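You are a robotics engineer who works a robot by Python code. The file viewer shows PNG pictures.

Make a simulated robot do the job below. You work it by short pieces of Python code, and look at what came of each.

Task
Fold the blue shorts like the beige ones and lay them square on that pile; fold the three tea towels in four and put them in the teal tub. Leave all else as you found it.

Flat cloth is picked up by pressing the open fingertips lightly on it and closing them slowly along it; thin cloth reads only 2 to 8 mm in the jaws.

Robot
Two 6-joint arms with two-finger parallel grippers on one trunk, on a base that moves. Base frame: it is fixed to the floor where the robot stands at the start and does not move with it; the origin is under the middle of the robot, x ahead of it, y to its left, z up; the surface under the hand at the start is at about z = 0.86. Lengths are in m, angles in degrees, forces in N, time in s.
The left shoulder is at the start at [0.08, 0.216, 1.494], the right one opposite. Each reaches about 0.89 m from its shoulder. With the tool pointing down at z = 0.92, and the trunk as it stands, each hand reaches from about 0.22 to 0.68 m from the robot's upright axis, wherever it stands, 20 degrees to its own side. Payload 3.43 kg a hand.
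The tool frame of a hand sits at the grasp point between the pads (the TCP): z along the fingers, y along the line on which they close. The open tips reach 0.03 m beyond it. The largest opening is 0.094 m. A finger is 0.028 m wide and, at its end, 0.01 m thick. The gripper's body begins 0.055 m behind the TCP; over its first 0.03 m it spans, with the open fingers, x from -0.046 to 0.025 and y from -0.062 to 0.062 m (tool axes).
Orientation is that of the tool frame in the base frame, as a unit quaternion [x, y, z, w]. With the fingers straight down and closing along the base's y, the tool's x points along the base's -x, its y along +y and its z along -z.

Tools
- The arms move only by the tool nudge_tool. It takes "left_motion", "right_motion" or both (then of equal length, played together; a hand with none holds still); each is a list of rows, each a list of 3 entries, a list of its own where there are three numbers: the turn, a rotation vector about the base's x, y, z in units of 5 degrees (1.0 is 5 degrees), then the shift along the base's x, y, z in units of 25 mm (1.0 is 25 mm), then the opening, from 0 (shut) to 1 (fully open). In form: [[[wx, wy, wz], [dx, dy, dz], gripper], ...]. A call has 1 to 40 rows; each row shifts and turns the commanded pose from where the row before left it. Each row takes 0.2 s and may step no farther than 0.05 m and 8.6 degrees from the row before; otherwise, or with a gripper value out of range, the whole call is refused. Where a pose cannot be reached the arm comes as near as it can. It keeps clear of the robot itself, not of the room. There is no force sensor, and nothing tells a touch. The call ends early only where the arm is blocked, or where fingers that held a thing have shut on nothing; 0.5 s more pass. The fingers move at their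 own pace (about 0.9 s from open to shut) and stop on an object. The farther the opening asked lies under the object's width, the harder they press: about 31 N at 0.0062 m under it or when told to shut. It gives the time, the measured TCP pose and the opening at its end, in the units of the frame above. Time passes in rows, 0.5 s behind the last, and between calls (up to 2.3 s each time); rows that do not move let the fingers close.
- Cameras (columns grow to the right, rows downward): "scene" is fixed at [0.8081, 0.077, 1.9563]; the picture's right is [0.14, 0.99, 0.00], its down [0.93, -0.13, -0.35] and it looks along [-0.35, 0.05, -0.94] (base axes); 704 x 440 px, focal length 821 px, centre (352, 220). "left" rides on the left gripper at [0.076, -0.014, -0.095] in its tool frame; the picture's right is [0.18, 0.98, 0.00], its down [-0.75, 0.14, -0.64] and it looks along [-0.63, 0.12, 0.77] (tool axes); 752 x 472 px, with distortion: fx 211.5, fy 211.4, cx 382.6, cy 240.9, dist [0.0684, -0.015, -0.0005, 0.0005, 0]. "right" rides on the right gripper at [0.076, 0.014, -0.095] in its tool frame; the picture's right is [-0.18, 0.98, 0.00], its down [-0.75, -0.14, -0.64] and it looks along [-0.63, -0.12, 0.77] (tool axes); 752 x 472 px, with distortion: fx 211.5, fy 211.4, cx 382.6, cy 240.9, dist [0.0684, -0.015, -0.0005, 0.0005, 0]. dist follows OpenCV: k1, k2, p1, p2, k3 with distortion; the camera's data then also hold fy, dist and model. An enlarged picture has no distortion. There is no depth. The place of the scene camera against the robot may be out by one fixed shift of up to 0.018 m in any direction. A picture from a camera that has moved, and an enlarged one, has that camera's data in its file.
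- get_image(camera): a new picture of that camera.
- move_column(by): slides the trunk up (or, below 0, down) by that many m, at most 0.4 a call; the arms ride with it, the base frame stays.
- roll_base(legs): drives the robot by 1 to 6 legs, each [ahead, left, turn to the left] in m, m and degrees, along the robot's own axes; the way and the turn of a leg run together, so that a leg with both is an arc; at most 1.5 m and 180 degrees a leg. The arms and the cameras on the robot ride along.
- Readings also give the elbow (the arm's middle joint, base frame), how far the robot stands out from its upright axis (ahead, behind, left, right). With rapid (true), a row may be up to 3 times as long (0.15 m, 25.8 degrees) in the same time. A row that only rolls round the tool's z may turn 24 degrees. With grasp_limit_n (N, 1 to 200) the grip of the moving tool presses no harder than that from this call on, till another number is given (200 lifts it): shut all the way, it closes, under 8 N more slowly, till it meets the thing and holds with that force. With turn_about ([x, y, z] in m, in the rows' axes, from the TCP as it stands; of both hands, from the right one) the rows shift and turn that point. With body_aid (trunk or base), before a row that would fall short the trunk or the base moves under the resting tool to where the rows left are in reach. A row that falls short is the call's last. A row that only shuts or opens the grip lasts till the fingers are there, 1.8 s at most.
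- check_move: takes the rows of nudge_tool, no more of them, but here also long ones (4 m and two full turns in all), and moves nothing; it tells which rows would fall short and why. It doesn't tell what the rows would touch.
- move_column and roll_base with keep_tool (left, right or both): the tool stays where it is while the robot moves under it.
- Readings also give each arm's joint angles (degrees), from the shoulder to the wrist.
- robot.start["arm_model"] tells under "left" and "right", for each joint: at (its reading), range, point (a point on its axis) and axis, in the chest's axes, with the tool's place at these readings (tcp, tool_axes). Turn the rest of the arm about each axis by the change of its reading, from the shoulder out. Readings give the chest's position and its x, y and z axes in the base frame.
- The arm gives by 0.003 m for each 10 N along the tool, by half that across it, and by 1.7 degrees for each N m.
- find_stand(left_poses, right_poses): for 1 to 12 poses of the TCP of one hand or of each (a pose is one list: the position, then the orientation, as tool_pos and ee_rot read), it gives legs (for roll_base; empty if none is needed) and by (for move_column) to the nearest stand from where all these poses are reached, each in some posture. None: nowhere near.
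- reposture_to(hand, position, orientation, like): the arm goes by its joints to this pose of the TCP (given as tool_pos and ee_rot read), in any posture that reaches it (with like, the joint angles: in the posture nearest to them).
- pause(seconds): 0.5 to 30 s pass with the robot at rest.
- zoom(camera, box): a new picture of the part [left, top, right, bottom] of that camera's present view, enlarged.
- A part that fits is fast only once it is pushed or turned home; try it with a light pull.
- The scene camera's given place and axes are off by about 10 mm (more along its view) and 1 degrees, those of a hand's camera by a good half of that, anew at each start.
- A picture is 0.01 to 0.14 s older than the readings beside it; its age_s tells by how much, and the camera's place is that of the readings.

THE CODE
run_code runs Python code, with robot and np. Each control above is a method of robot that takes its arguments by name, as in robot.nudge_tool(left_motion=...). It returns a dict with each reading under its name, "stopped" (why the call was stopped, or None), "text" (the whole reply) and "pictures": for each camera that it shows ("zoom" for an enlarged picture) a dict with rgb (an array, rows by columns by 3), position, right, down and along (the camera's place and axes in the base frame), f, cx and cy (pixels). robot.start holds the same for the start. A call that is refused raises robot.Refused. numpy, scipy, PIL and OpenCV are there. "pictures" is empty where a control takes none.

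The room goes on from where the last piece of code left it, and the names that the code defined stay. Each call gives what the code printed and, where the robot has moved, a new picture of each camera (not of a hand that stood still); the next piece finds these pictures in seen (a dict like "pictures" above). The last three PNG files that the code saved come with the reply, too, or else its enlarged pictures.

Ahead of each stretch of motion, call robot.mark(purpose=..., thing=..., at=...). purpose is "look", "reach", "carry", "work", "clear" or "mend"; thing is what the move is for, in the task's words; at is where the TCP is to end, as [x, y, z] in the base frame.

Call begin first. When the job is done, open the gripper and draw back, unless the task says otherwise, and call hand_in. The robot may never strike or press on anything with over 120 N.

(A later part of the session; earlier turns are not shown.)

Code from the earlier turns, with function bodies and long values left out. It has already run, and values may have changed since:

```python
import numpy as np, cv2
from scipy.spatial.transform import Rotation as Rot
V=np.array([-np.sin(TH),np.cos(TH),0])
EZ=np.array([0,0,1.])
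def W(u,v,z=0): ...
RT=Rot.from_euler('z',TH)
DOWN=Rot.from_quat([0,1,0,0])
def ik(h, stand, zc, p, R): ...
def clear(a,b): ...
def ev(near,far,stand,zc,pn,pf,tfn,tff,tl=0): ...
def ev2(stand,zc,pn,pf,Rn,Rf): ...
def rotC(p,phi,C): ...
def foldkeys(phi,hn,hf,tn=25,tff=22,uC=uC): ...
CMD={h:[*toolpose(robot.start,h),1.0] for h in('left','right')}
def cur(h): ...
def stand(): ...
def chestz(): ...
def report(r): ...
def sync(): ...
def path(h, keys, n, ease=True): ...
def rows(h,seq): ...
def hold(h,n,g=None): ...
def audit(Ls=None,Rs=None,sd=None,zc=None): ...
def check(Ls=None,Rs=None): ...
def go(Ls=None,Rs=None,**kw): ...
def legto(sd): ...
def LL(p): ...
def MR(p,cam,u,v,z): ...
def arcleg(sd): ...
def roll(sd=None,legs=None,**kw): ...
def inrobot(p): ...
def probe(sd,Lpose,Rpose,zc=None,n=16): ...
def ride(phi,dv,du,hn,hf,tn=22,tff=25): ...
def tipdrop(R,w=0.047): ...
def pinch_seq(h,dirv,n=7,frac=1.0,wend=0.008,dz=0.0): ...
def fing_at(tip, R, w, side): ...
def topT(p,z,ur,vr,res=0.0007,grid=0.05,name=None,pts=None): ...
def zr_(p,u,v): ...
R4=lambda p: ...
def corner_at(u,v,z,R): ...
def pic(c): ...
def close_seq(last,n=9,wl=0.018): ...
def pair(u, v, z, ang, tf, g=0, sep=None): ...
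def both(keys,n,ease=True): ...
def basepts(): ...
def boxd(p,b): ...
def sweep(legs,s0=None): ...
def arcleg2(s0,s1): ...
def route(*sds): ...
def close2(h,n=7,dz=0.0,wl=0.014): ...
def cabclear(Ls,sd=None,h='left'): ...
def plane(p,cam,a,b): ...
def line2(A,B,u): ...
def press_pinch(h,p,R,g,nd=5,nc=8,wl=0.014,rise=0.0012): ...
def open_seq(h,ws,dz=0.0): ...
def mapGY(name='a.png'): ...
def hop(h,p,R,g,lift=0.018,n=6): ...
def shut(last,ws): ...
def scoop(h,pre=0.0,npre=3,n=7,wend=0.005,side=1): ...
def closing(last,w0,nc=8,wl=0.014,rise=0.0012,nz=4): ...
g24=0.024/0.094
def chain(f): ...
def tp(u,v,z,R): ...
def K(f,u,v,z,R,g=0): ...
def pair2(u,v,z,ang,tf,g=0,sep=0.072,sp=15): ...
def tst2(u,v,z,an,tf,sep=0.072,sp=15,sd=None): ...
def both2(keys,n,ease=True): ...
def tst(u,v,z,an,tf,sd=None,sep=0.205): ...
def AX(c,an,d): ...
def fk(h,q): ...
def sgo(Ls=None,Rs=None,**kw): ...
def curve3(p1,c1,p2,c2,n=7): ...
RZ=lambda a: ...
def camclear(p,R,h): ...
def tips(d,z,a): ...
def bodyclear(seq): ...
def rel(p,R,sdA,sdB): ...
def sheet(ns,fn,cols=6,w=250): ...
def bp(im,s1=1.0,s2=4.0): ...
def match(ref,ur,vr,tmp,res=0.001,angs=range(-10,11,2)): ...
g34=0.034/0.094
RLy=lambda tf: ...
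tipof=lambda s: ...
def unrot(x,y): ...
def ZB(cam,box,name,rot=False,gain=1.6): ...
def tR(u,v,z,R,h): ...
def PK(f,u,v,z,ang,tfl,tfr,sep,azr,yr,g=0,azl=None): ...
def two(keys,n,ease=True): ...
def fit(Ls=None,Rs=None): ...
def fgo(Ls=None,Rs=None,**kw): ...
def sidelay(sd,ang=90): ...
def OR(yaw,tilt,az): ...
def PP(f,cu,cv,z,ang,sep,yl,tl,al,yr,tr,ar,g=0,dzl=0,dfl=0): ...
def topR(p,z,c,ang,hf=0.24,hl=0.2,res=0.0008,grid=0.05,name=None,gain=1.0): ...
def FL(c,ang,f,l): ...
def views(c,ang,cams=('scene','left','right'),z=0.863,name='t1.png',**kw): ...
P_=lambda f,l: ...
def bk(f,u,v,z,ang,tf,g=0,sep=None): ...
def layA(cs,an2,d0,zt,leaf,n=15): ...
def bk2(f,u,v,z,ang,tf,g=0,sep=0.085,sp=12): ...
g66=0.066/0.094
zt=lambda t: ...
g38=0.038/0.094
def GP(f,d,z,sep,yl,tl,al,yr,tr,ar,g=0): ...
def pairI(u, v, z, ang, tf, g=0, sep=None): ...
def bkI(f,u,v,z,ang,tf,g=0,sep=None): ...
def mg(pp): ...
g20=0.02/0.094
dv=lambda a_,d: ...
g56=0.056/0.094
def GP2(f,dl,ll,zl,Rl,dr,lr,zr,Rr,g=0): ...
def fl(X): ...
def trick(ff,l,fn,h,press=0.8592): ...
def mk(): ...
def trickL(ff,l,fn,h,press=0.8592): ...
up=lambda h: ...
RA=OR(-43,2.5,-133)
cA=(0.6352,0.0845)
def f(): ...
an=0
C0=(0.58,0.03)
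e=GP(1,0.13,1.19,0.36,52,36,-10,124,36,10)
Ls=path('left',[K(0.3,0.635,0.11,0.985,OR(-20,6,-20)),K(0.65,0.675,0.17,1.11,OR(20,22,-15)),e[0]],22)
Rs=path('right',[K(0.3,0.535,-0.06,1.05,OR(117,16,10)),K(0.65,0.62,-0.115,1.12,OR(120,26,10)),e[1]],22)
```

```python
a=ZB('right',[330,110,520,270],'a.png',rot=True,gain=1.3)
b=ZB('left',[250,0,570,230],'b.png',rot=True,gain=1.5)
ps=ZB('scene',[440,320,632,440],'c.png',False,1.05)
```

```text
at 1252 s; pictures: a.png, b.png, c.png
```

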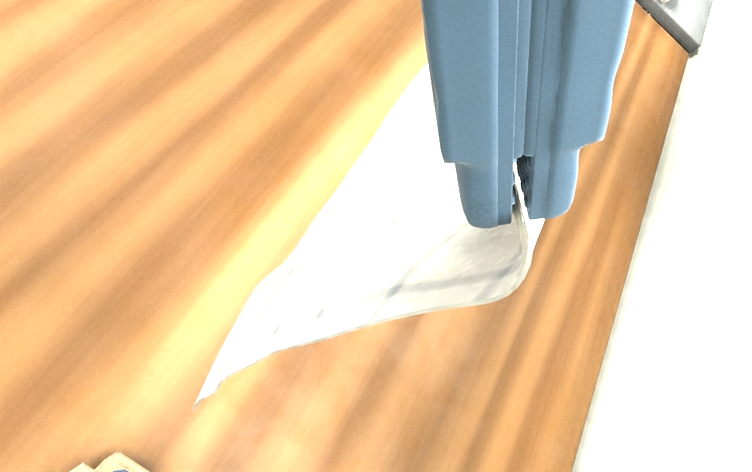

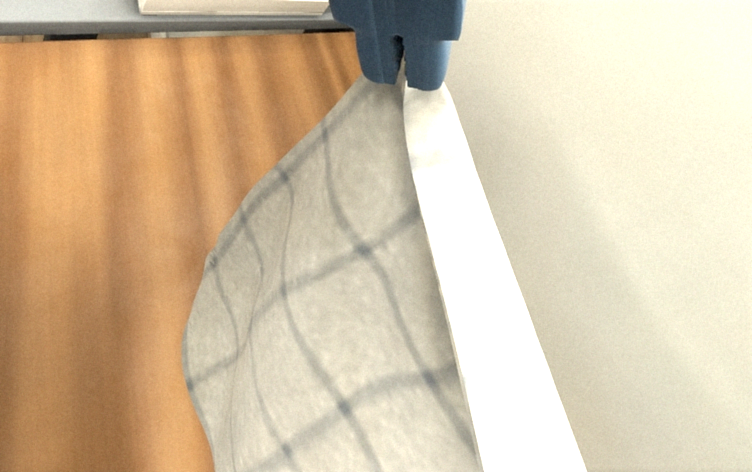

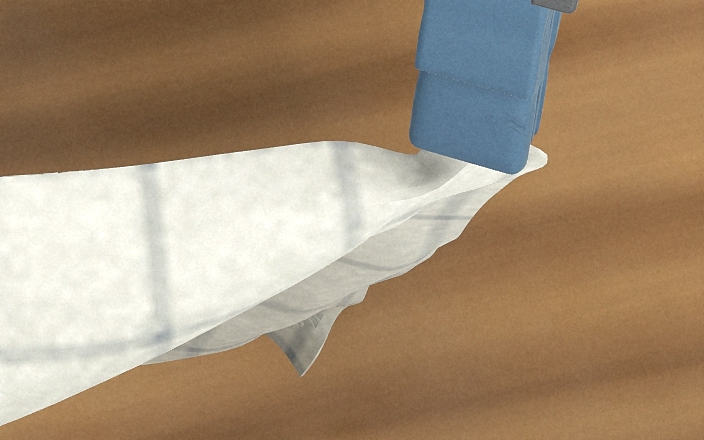

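```python
keys=[GP(0.14,0.128,1.158,0.368,52,36,-10,124,36,10),GP(0.34,0.085,1.118,0.372,52,36,-10,124,36,10),GP(0.6,0.0,1.035,0.374,52,34,-10,126,34,10),GP(0.87,-0.095,0.925,0.374,50,28,-15,128,28,15),GP(1,-0.135,0.88,0.374,48,24,-25,130,24,25)]
Ls,Rs=two(keys,24)
audit(Ls,Rs); print(min(camclear(p,R,'right') for p,R,g in Rs))
robot.mark(purpose='mend',thing='white checked tea towel: lay it flat',at=LL(Ls[-1][0]))
r=fgo(Ls,Rs)
ps=ZB('scene',[150,170,560,440],'c.png',False,1.05)
views(C0,an,hf=0.2,hl=0.26,res=0.001,gain=1.0,grid=0.05)
```

```text
margin L,R [10.4 10.9] at [0 0] clear 0.242 at 0 elbow z 1.128
   left max step 26.6 mm 1.5 deg
   right max step 26.6 mm 1.5 deg
0.055
t 1257.7 stopped: None | stand [ 0.1253 -0.0012] 0.2 zc 1.4918
   left [0.4334 0.2234 0.9093] w 0.0021 err mm [-0.7  1.2  1.9] 0.7 q [13.1, -30.9, 0.0, 115.9, 15.4, -66.5, 31.4]
   right [ 0.4322 -0.1622  0.9084] w 0.0026 err mm [-1.7 -0.2  1. ] 0.3 q [-4.9, -31.7, 0.0, 116.1, 9.0, -62.1, -127.9]
at 1258 s; pictures: scene, right, left, c.png, t1.png
```

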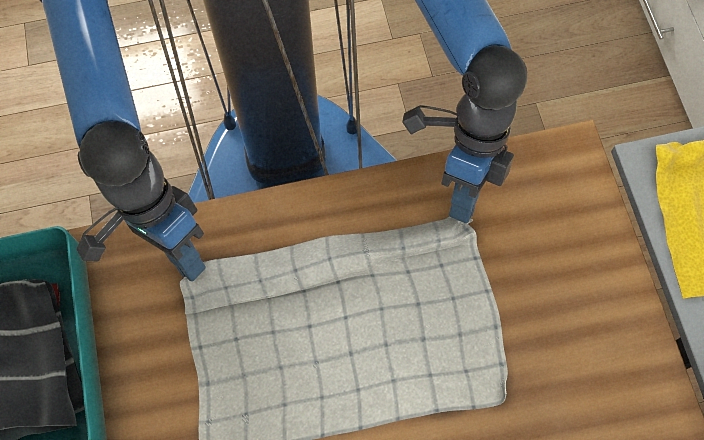

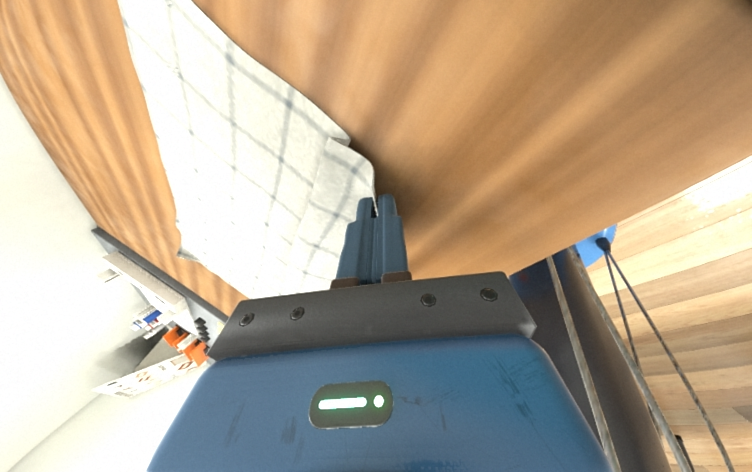

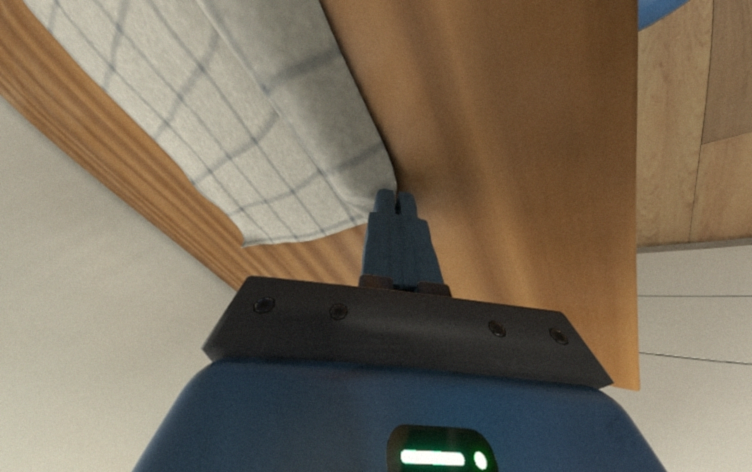

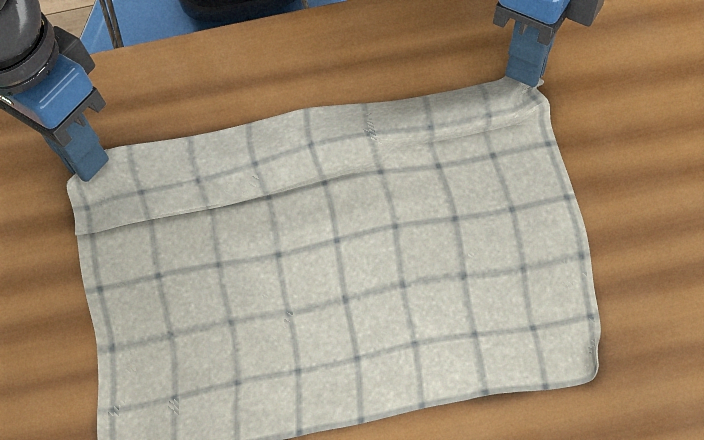

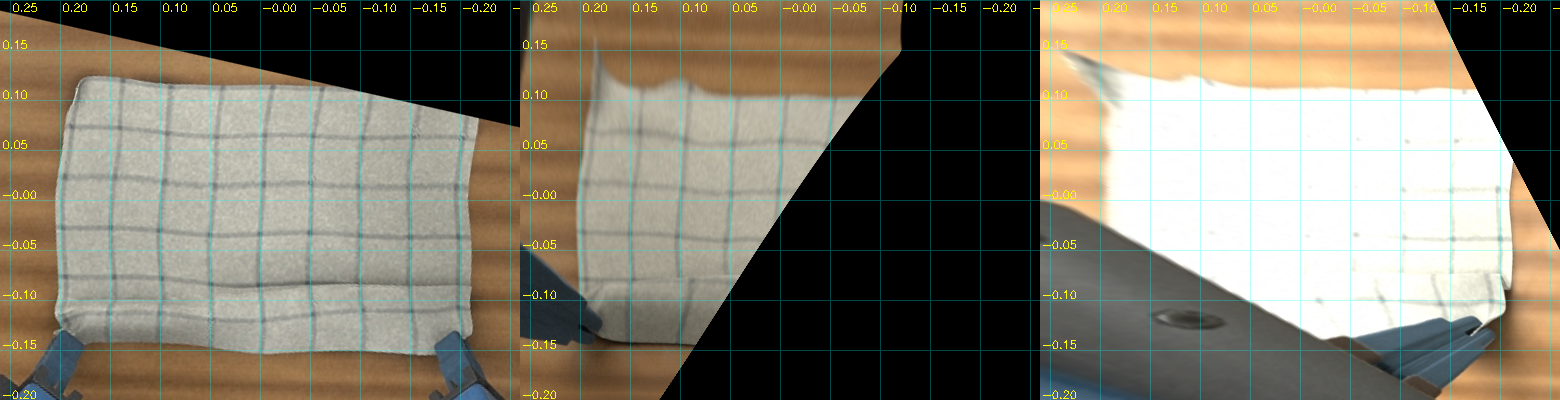

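```python
keys=[GP(0.5,-0.158,0.892,0.376,48,18,-20,130,18,20),GP(1,-0.178,0.874,0.378,46,10,-20,132,10,20)]
Ls,Rs=two(keys,8)
audit(Ls,Rs)
robot.mark(purpose='mend',thing='white checked tea towel: draw its pleat out',at=LL(Ls[-1][0]))
r=fgo(Ls,Rs)
ps=ZB('scene',[150,170,560,440],'c.png',False,1.05)
views(C0,an,cams=('scene',),hf=0.22,hl=0.26,res=0.0006,gain=1.1,grid=0.05)
```

```text
margin L,R [27. 27.] at [4 3] clear 0.25 at 7 elbow z 1.161
   left max step 6.9 mm 2.3 deg
   right max step 6.9 mm 2.3 deg
t 1259.7 stopped: None | stand [ 0.1253 -0.0012] 0.2 zc 1.4918
   left [0.397  0.2228 0.9053] w 0.0021 err mm [-0.3  2.   1.8] 0.5 q [4.7, -30.9, 0.0, 117.8, 4.1, -78.0, 41.0]
   right [ 0.3958 -0.1607  0.9048] w 0.0031 err mm [-1.3 -0.   1.3] 0.3 q [-13.4, -30.6, 0.0, 117.5, 1.1, -77.1, -118.9]
at 1260 s; pictures: scene, right, left, c.png, t1.png
```

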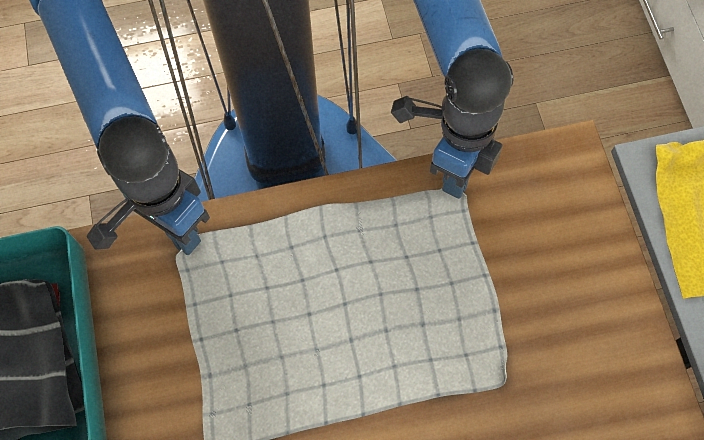

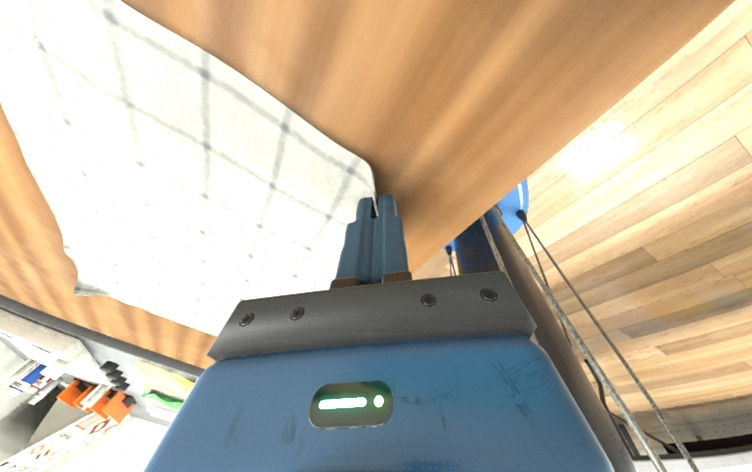

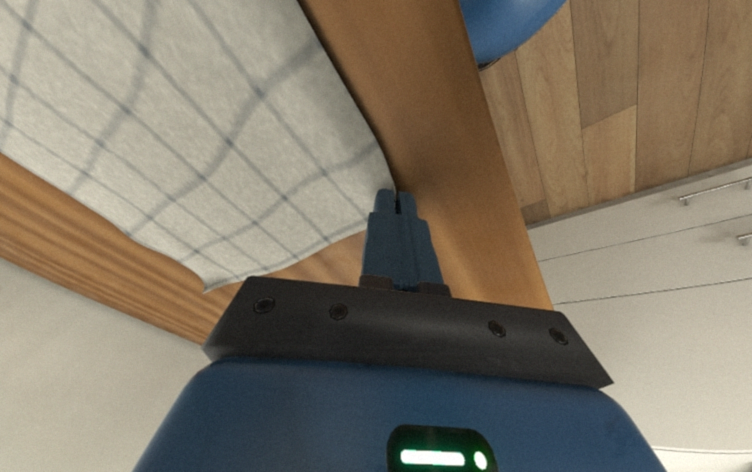

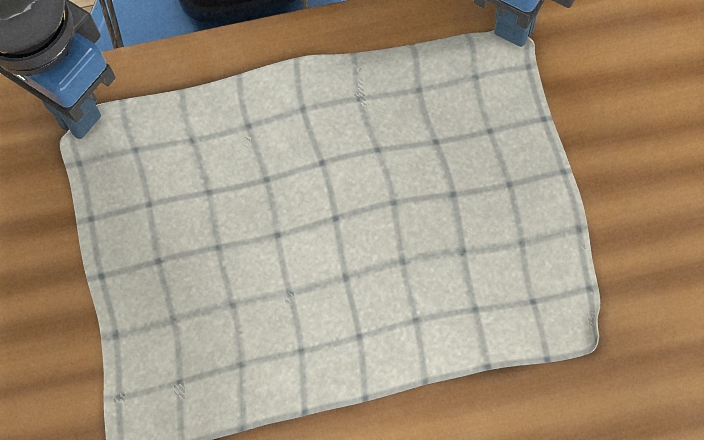

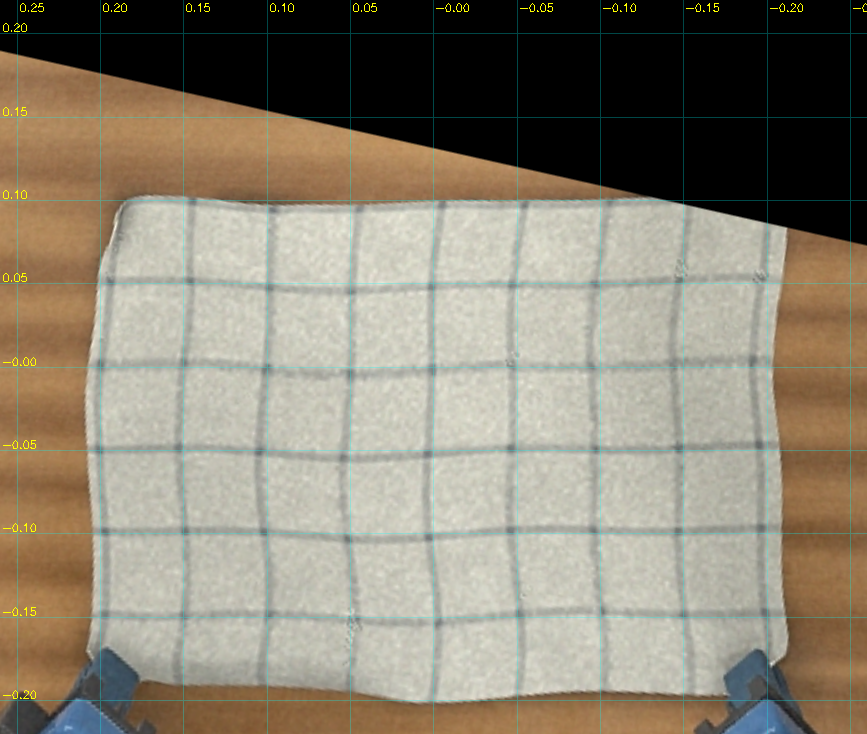

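```python
a=ZB('right',[320,135,440,235],'a.png',rot=True,gain=0.8)
b=ZB('left',[335,140,455,240],'b.png',rot=True,gain=1.4)
```

```text
at 1260 s; pictures: a.png, b.png
```

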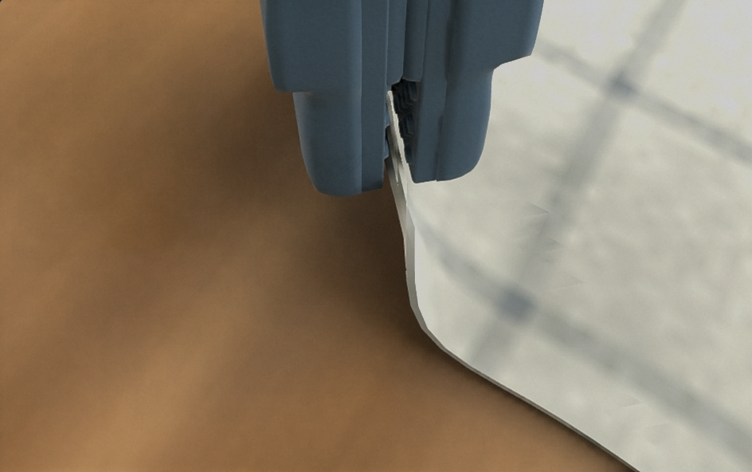

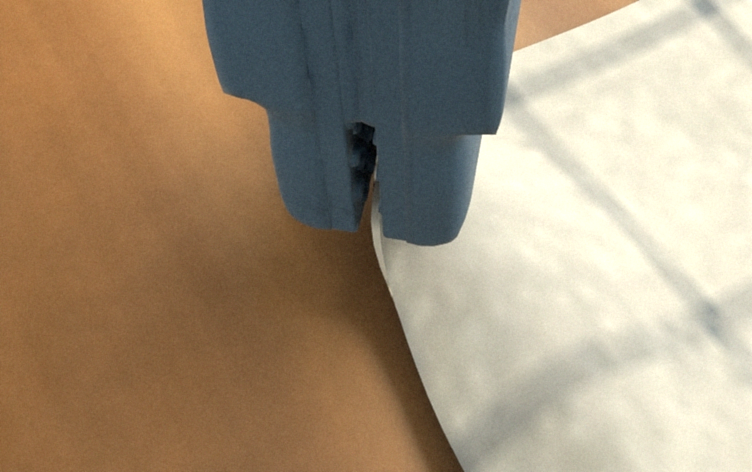

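```python
SEP=0.315; cp=(0.531,0.029)
k0=GP(1,-0.178,0.869,0.378,46,8,-20,132,8,20,g20)
pL,RL,_=CMD['left']; pR,RR,_=CMD['right']
Ls=[(pL-EZ*0.002,RL,0.14),k0[0][1:]]; Rs=[(pR-EZ*0.002,RR,0.14),k0[1][1:]]
def f():
    CMD['left']=list(Ls[-1]); CMD['right']=list(Rs[-1])
    a_,b_=two([GP(1,-0.207,0.868,0.436,46,2,-20,132,2,20,g20)],5)
    CMD['left']=list(a_[-1]); CMD['right']=list(b_[-1])
    e=bk(1,*cp,0.885,0,0,g56)
    c=path('left',[K(0.2,0.378,0.245,0.905,OR(22,2,0),0.3),K(0.75,0.495,0.20,0.915,OR(-60,0,0),g56),e[0]],18,ease=False)
    d=path('right',[K(0.2,0.378,-0.186,0.905,OR(126,2,0),0.3),K(0.75,0.495,-0.14,0.915,OR(99,0,0),g56),e[1]],18,ease=False)
    return a_+c,b_+d
a_,b_=chain(f); Ls+=a_; Rs+=b_
audit(Ls,Rs)
robot.mark(purpose='reach',thing='white checked tea towel: let go, then its middle line',at=LL(Ls[-1][0]))
r=fgo(Ls,Rs)
views(cp,0,hf=0.19,hl=0.25,res=0.0009,gain=0.95,grid=0.025)
```

```text
margin L,R [14.6 14.5] at [20 20] clear 0.215 at 24 elbow z 1.128
   left max step 16.3 mm 8.8 deg
   right max step 16.5 mm 3.0 deg
t 1266.0 stopped: None | stand [ 0.1253 -0.0012] 0.2 zc 1.4918
   left [0.5305 0.1881 0.917 ] w 0.0551 err mm [-0.7  1.6  2. ] 0.3 q [-5.9, -4.7, 0.0, 100.4, -0.1, -95.5, -84.2]
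   right [ 0.53   -0.1284  0.9165] w 0.0551 err mm [-1.  -0.   1.5] 0.3 q [-14.2, -3.2, 0.0, 98.8, -0.1, -95.8, -75.8]
at 1266 s; pictures: scene, right, left, t1.png
```

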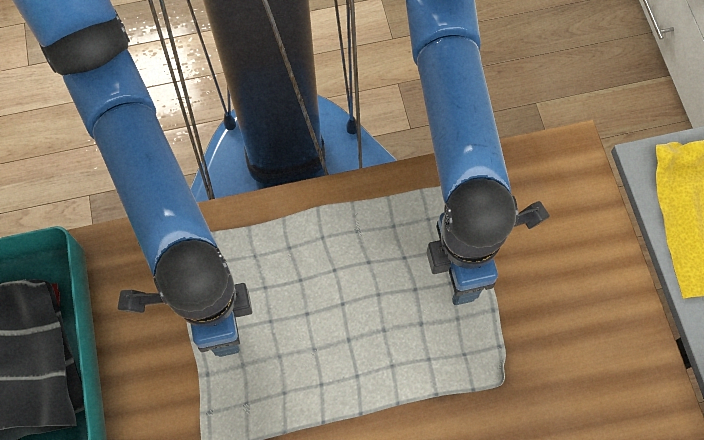

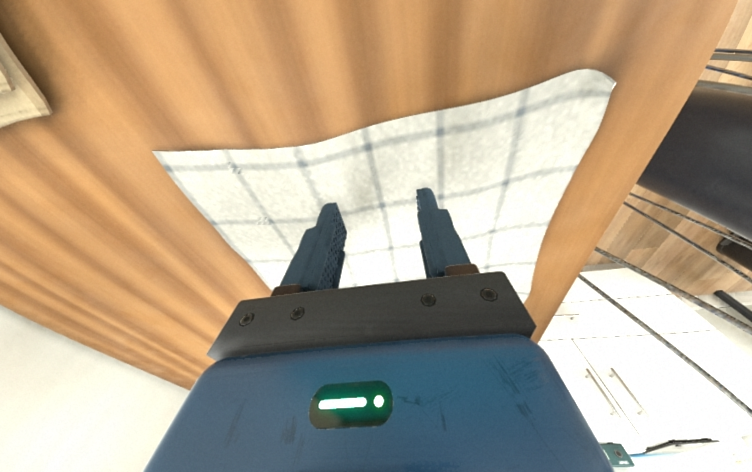

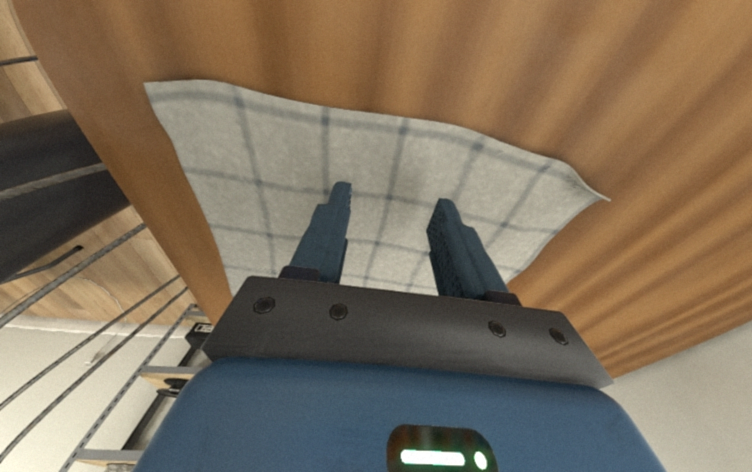

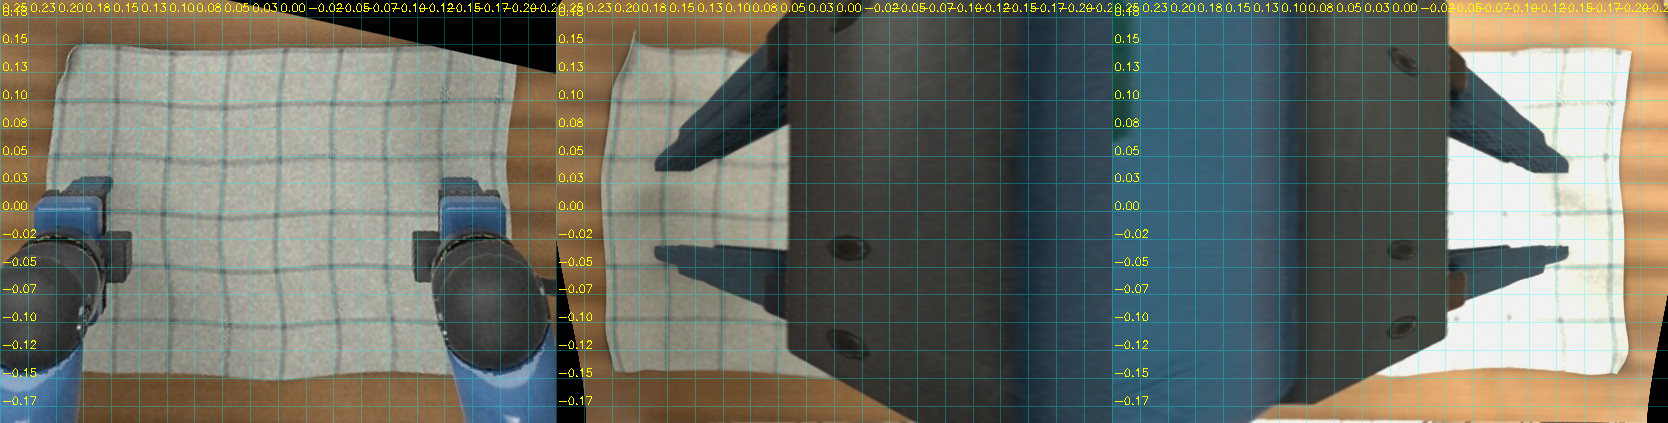

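```python
(pl_,Rl_,_),(pr_,Rr_,_)=pair(0.5312,0.0285,0.8585,0,0,g56)
Ls=press_pinch('left',pl_,Rl_,g56,nd=4,nc=9,rise=0.0008); Rs=press_pinch('right',pr_,Rr_,g56,nd=4,nc=9,rise=0.0008)
robot.mark(purpose='reach',thing='white checked tea towel: pinch its middle line',at=LL(pl_))
r=fgo(Ls,Rs)
```

```text
t 1272.5 stopped: None | stand [ 0.1253 -0.0012] 0.2 zc 1.4918
   left [0.5308 0.1881 0.8917] w 0.0021 err mm [-0.6  2.1  2.4] 0.5 q [-5.8, -4.5, 0.0, 95.6, 0.0, -90.7, -84.1]
   right [ 0.5294 -0.1294  0.8915] w 0.0021 err mm [-1.8 -0.6  2.2] 0.1 q [-13.9, -3.2, 0.0, 94.3, 0.0, -91.0, -76.1]
at 1273 s; pictures: scene, right, left
```

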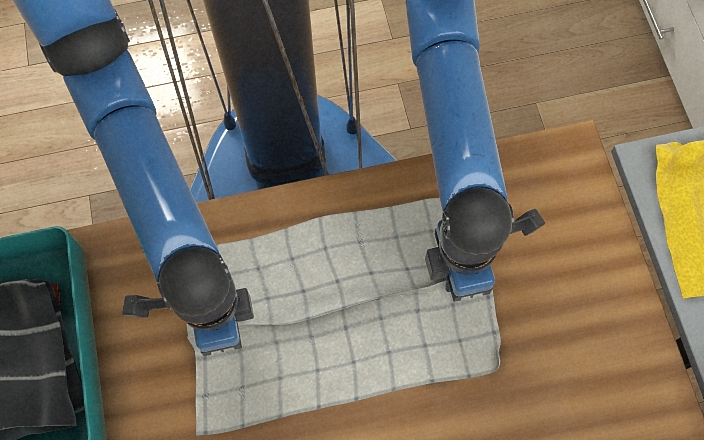

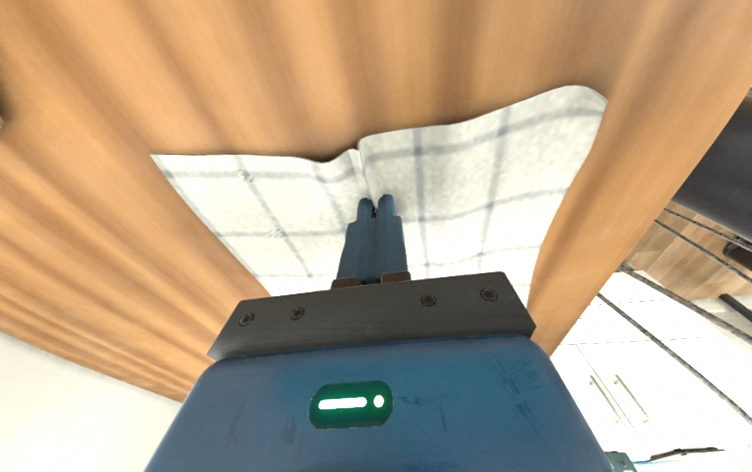

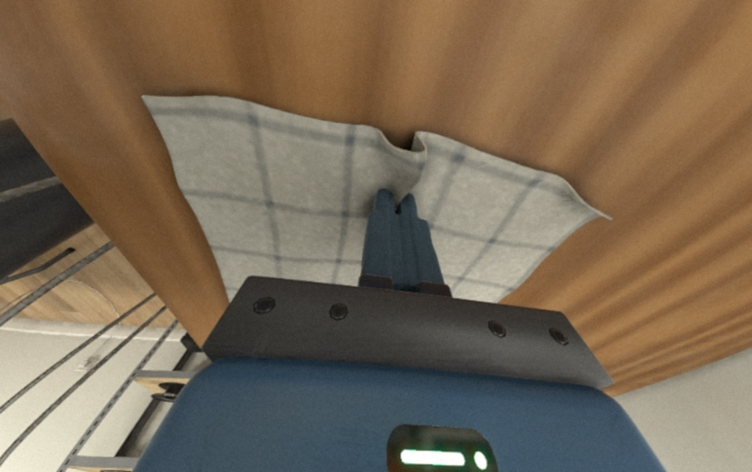

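```python
cs=(0.595,0.048); a1=35; SEP=0.321
Ls,Rs=two([bk(0.2,0.533,0.03,0.905,1,2,0,0.317),bk(0.52,0.56,0.045,0.98,9,9,0,0.319),bk(1,*AX(cs,a1,0.08),1.03,a1,22)],16)
audit(Ls,Rs)
robot.mark(purpose='work',thing='white checked tea towel: first fold',at=LL(Ls[-1][0]))
r=fgo(Ls,Rs)
a=ZB('right',[330,60,500,290],'a.png',rot=False,gain=0.9)
b=ZB('left',[280,50,450,290],'b.png',rot=False,gain=1.4)
```

```text
margin L,R [11.7 12.5] at [9 7] clear 0.203 at 15 elbow z 1.128
   left max step 19.5 mm 4.2 deg
   right max step 27.2 mm 4.2 deg
t 1276.2 stopped: None | stand [ 0.1253 -0.0012] 0.2 zc 1.4918
   left [0.5594 0.2204 1.0605] w 0.0021 err mm [-0.   1.5  2.7] 0.3 q [-8.8, -6.0, 0.0, 125.3, -15.4, -102.1, -51.8]
   right [ 0.7429 -0.044   1.0598] w 0.0021 err mm [-0.5 -0.   2. ] 0.3 q [-14.3, 23.8, 0.0, 86.4, 7.6, -89.7, -109.3]
at 1278 s; pictures: scene, right, left, a.png, b.png
```

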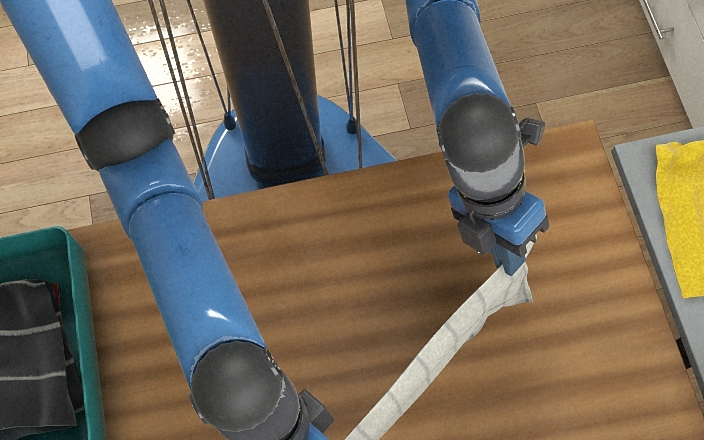

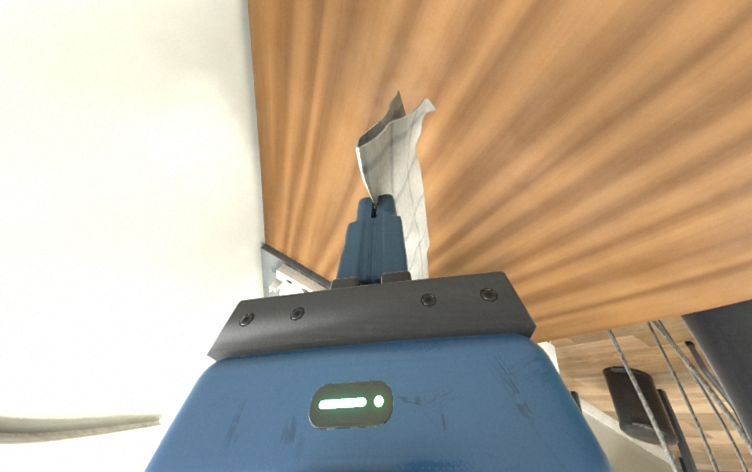

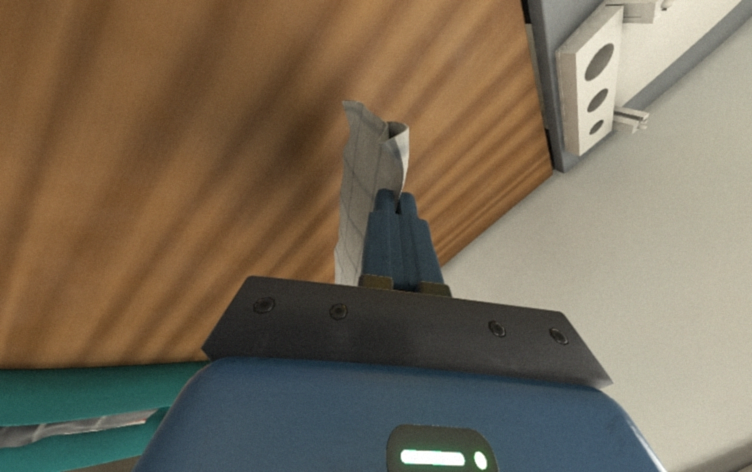

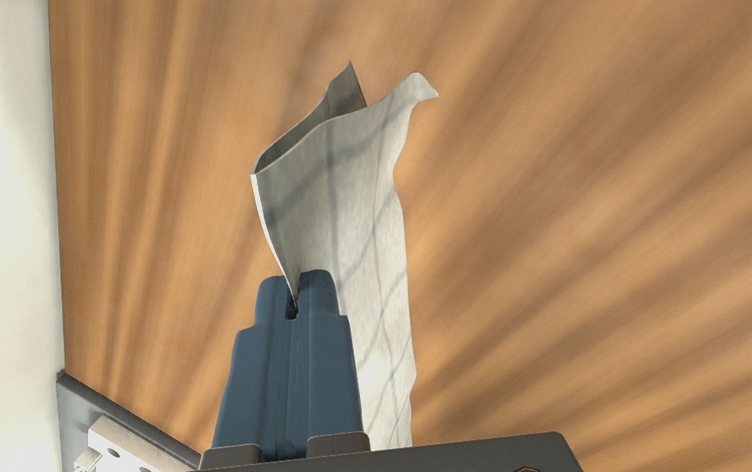

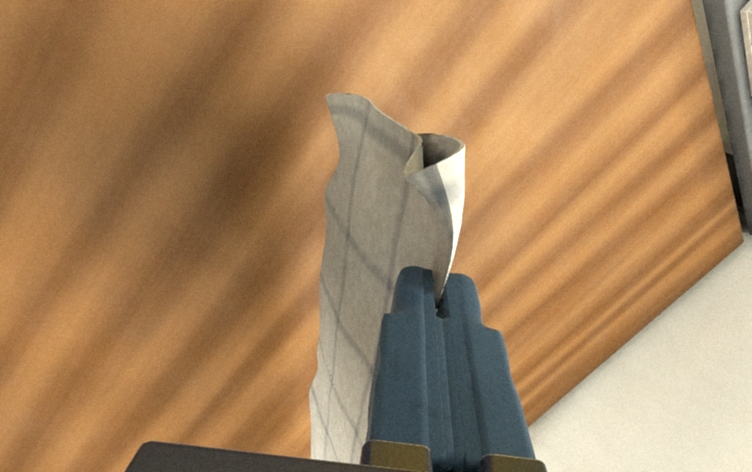

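```python
keys=[bk(0.16,*AX(cs,a1,0.074),0.999,a1,24),bk(0.42,*AX(cs,a1,0.025),0.974,a1,28),bk(0.74,*AX(cs,a1,-0.04),0.918,a1,32),bk(1,*AX(cs,a1,-0.086),0.876,a1,34)]
Ls,Rs=two(keys,14)
audit(Ls,Rs)
robot.mark(purpose='work',thing='white checked tea towel: first fold',at=LL(Ls[13][0]))
r=fgo(Ls,Rs)
views(AX(cs,a1,-0.025),a1,hf=0.13,hl=0.25,res=0.0009,gain=1.0)
ps=ZB('scene',[250,220,560,440],'c.png',False,1.05)
```

```text
margin L,R [15.5 28. ] at [0 0] clear 0.17 at 13 elbow z 1.128
   left max step 25.2 mm 1.3 deg
   right max step 25.2 mm 1.3 deg
t 1281.4 stopped: None | stand [ 0.1253 -0.0012] 0.2 zc 1.4918
   left [0.4183 0.1227 0.9037] w 0.0021 err mm [-0.7  2.1  2.8] 0.4 q [-54.0, -23.2, 0.0, 107.1, -34.4, -84.1, 2.8]
   right [ 0.6009 -0.1431  0.9029] w 0.0021 err mm [-1.9 -0.9  2. ] 0.4 q [-0.3, -7.8, 0.0, 94.6, 21.5, -59.6, -131.4]
at 1281 s; pictures: scene, right, left, t1.png, c.png
```

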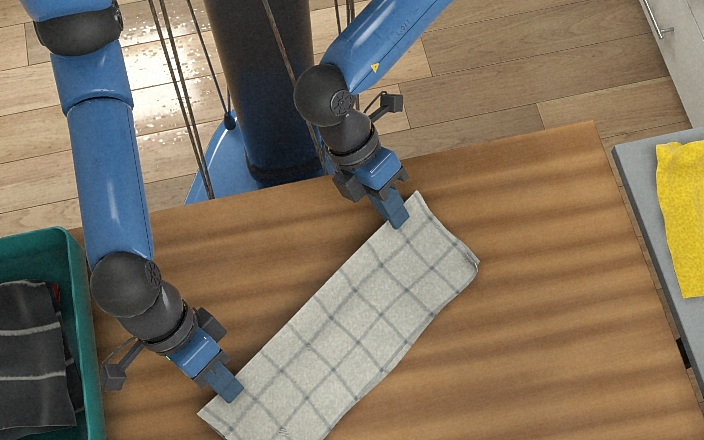

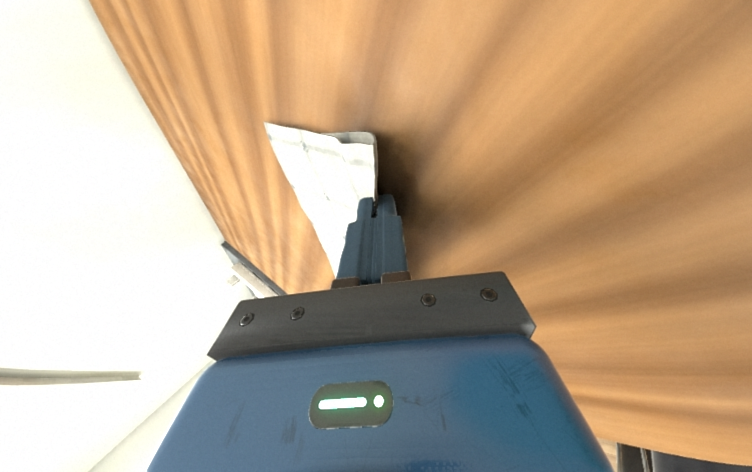

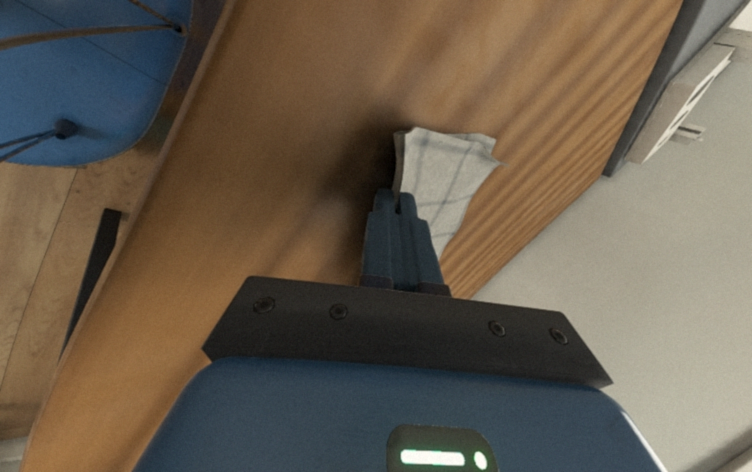

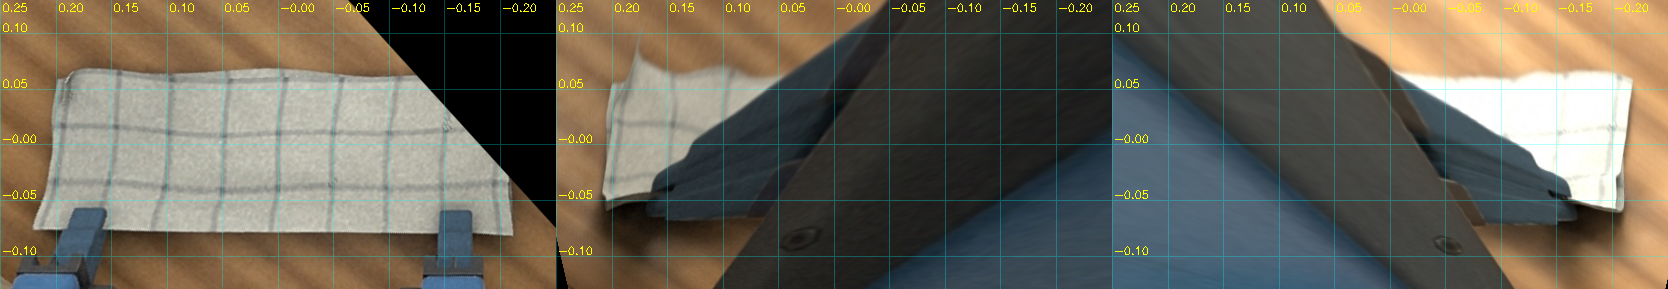

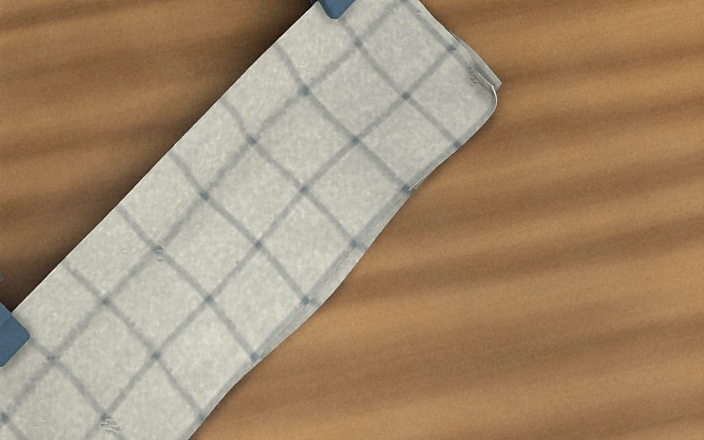

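```python
def pair3(u,v,z,ang,tf,g=0,sep=0.074,sl=0,sr=22,dzr=0.0):
    Rz=Rot.from_euler('z',ang,degrees=True); out=[]
    for s,yaw,sp,dz in((1,-90,sl,0),(-1,90,sr,dzr)):
        R=Rz*RT*Rot.from_euler('y',-tf,degrees=True)*Rot.from_euler('x',-s*sp,degrees=True)*Rot.from_euler('z',yaw,degrees=True)*DOWN
        tip=W(u,v,z+dz)+Rz.apply(V)*s*sep/2
        out.append((tip-R.apply([0,0,0.03]),R,g))
    return out
def bk3(f,*a,**k):
    x,y=pair3(*a,**k); return (f,*x),(f,*y)
a3=a1-90; c2=FL(AX(cs,a1,-0.025),a1,-0.014,-0.001); print(c2)
for sep,sl,sr in((0.074,0,22),(0.074,0,20),(0.072,2,18),(0.085,12,12),(0.074,0,16)):
    l,r_=pair3(*c2,0.86,a3,0,g66,sep,sl,sr,0.005)
    a=ik('left',stand(),chestz(),*l[:2]); b=ik('right',stand(),chestz(),*r_[:2])
    print(sep,sl,sr,round(a['m'],1),round(b['m'],1),round(clear(a,b),3),np.round(a['q']),np.round(b['q']))
```

```text
(np.float64(0.5636266467090804), np.float64(0.024811366938020215))
0.074 0 22 27.2 48.4 0.022 [ -24.   12.    0.   76.    0.  -88. -122.] [-33.  -7.   0.  96.   1. -67.  -2.]
0.074 0 20 27.2 45.9 0.018 [ -24.   12.    0.   76.    0.  -88. -122.] [-33.  -6.   0.  95.   1. -69.  -1.]
0.072 2 18 26.4 43.4 0.017 [ -23.   12.    0.   75.    2.  -89. -122.] [-33.  -5.   0.  95.   0. -72.  -1.]
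0.085 12 12 23.1 36.4 0.033 [ -18.   17.    0.   67.   10.  -92. -128.] [-34.  -2.   0.  93.   0. -79.  -1.]
0.074 0 16 27.2 41.0 0.01 [ -24.   12.    0.   76.    0.  -88. -122.] [-33.  -4.   0.  94.   0. -74.  -1.]
at 1281 s; pictures: none, as the robot has not moved
```

```python
pL,RL,_=CMD['left']; pR,RR,_=CMD['right']
Ls=[(pL,RL,x) for x in(0.15,g24,g24)]; Rs=[(pR,RR,x) for x in(0.15,g24,g24)]
def f():
    CMD['left']=list(Ls[-1]); CMD['right']=list(Rs[-1])
    k1=bk(0.16,*AX(cs,a1,-0.103),0.897,a1,27,g24); k2=bk(0.33,*AX(cs,a1,-0.085),0.95,a1,12,g34)
    kl=K(0.66,0.53,0.12,0.955,OR(-100,5,-30),0.55); kr=K(0.66,0.575,-0.085,0.955,OR(80,12,30),0.55)
    return two([k1,k2,(kl,kr),bk3(1,*c2,0.895,a3,0,g66,dzr=0.005)],22,ease=False)
a_,b_=chain(f); Ls+=a_; Rs+=b_
audit(Ls,Rs); print(min(ik('left',stand(),chestz(),p,R)['q'][0] for p,R,g in Ls))
robot.mark(purpose='reach',thing='white checked tea towel: let go, then the middle of the strip',at=LL(Ls[-1][0]))
r=fgo(Ls,Rs)
views(c2,a3,hf=0.24,hl=0.12,gain=0.95,grid=0.025,res=0.0006,z=0.864)
```

```text
margin L,R [11.5 18.4] at [18 12] clear 0.022 at 24 elbow z 1.128
   left max step 20.9 mm 8.1 deg
   right max step 21.2 mm 8.0 deg
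-54.12546081218556
t 1287.3 stopped: None | stand [ 0.1253 -0.0012] 0.2 zc 1.4918
   left [0.5932 0.0475 0.9282] w 0.0642 err mm [-0.9  1.4  3.2] 0.4 q [-24.1, 10.9, 0.0, 84.0, -0.1, -94.6, -120.8]
   right [ 0.5224 -0.003   0.9301] w 0.0642 err mm [-1.7 -0.3  2.3] 0.3 q [-32.7, -8.4, 0.0, 103.8, 0.7, -73.4, -2.4]
at 1287 s; pictures: scene, right, left, t1.png
```

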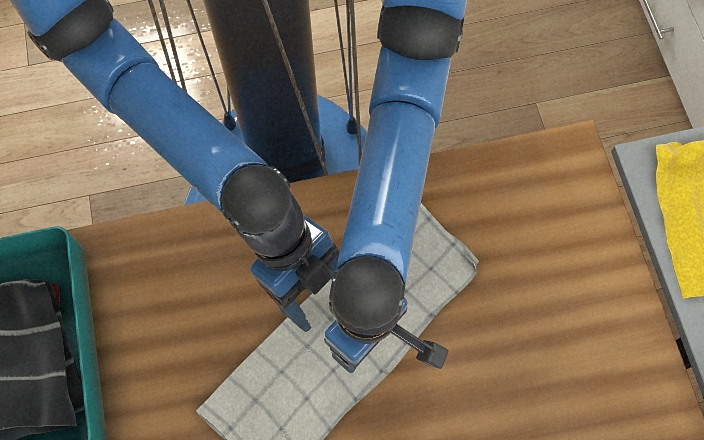

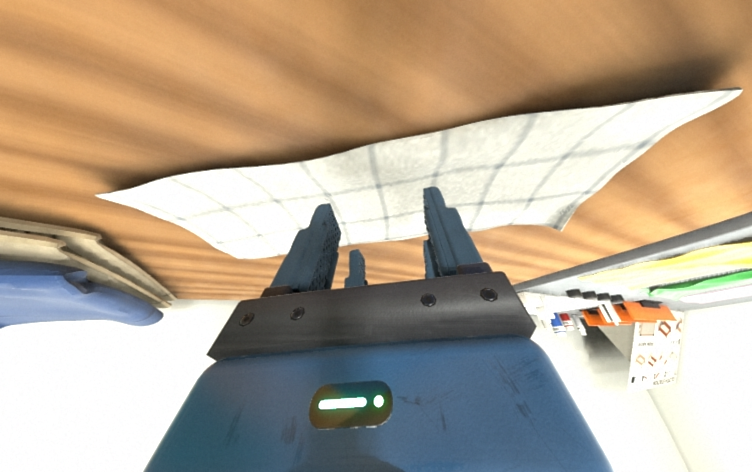

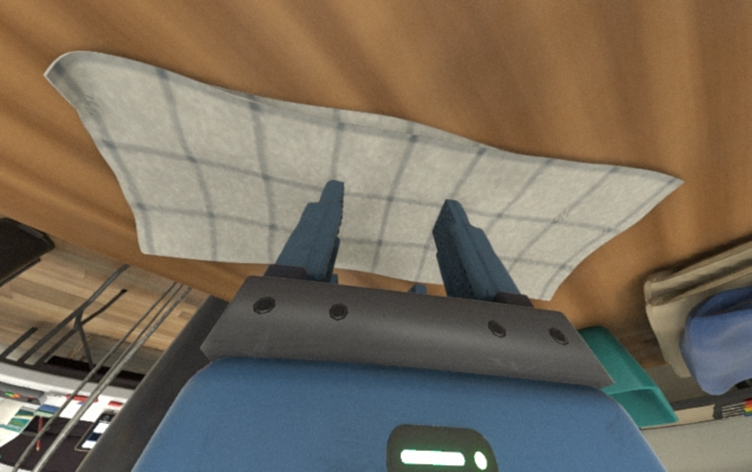

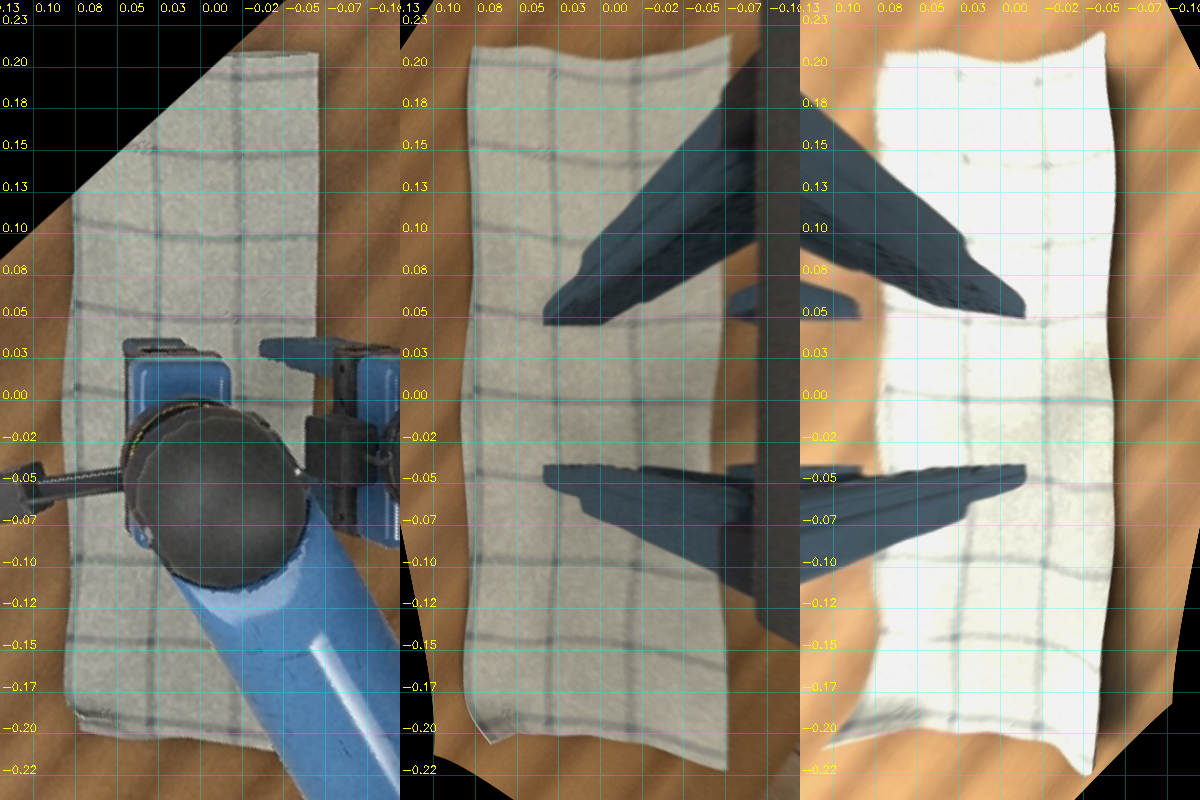

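```python
c2=FL(c2,a3,0.0025,-0.002)
(pl_,Rl_,_),(pr_,Rr_,_)=pair3(*c2,0.8592,a3,0,g66,dzr=0.0052)
Ls=press_pinch('left',pl_,Rl_,g66,nd=5,nc=10,wl=0.016,rise=0.0008); Rs=press_pinch('right',pr_,Rr_,g66,nd=5,nc=10,wl=0.016,rise=0.0008)
def f():
    CMD['left']=list(Ls[-1]); CMD['right']=list(Rs[-1])
    return two([bk3(1,*c2,0.895,a3,0,0,sep=0.076,dzr=0.004)],5)
a_,b_=chain(f); Ls+=a_; Rs+=b_
audit(Ls,Rs)
robot.mark(purpose='reach',thing='white checked tea towel: pinch the middle of the strip',at=LL(pl_))
r=fgo(Ls,Rs)
a=ZB('right',[300,120,460,240],'a.png',rot=True,gain=0.85)
b=ZB('left',[310,110,500,240],'b.png',rot=True,gain=1.4)
```

```text
margin L,R [20.8 42.4] at [24 24] clear 0.022 at 0 elbow z 1.128
   left max step 9.5 mm 0.0 deg
   right max step 9.4 mm 0.0 deg
t 1299.9 stopped: None | stand [ 0.1253 -0.0012] 0.2 zc 1.4918
   left [0.5932 0.0456 0.9282] w 0.0091 err mm [-1.6  2.1  3.2] 0.5 q [-24.2, 11.2, 0.0, 83.6, 0.2, -94.6, -120.5]
   right [ 0.522  -0.0071  0.9295] w 0.0057 err mm [-1.  -0.6  2.7] 0.1 q [-31.9, -8.9, 0.0, 104.0, 1.3, -73.2, -3.3]
at 1300 s; pictures: scene, right, left, a.png, b.png
```

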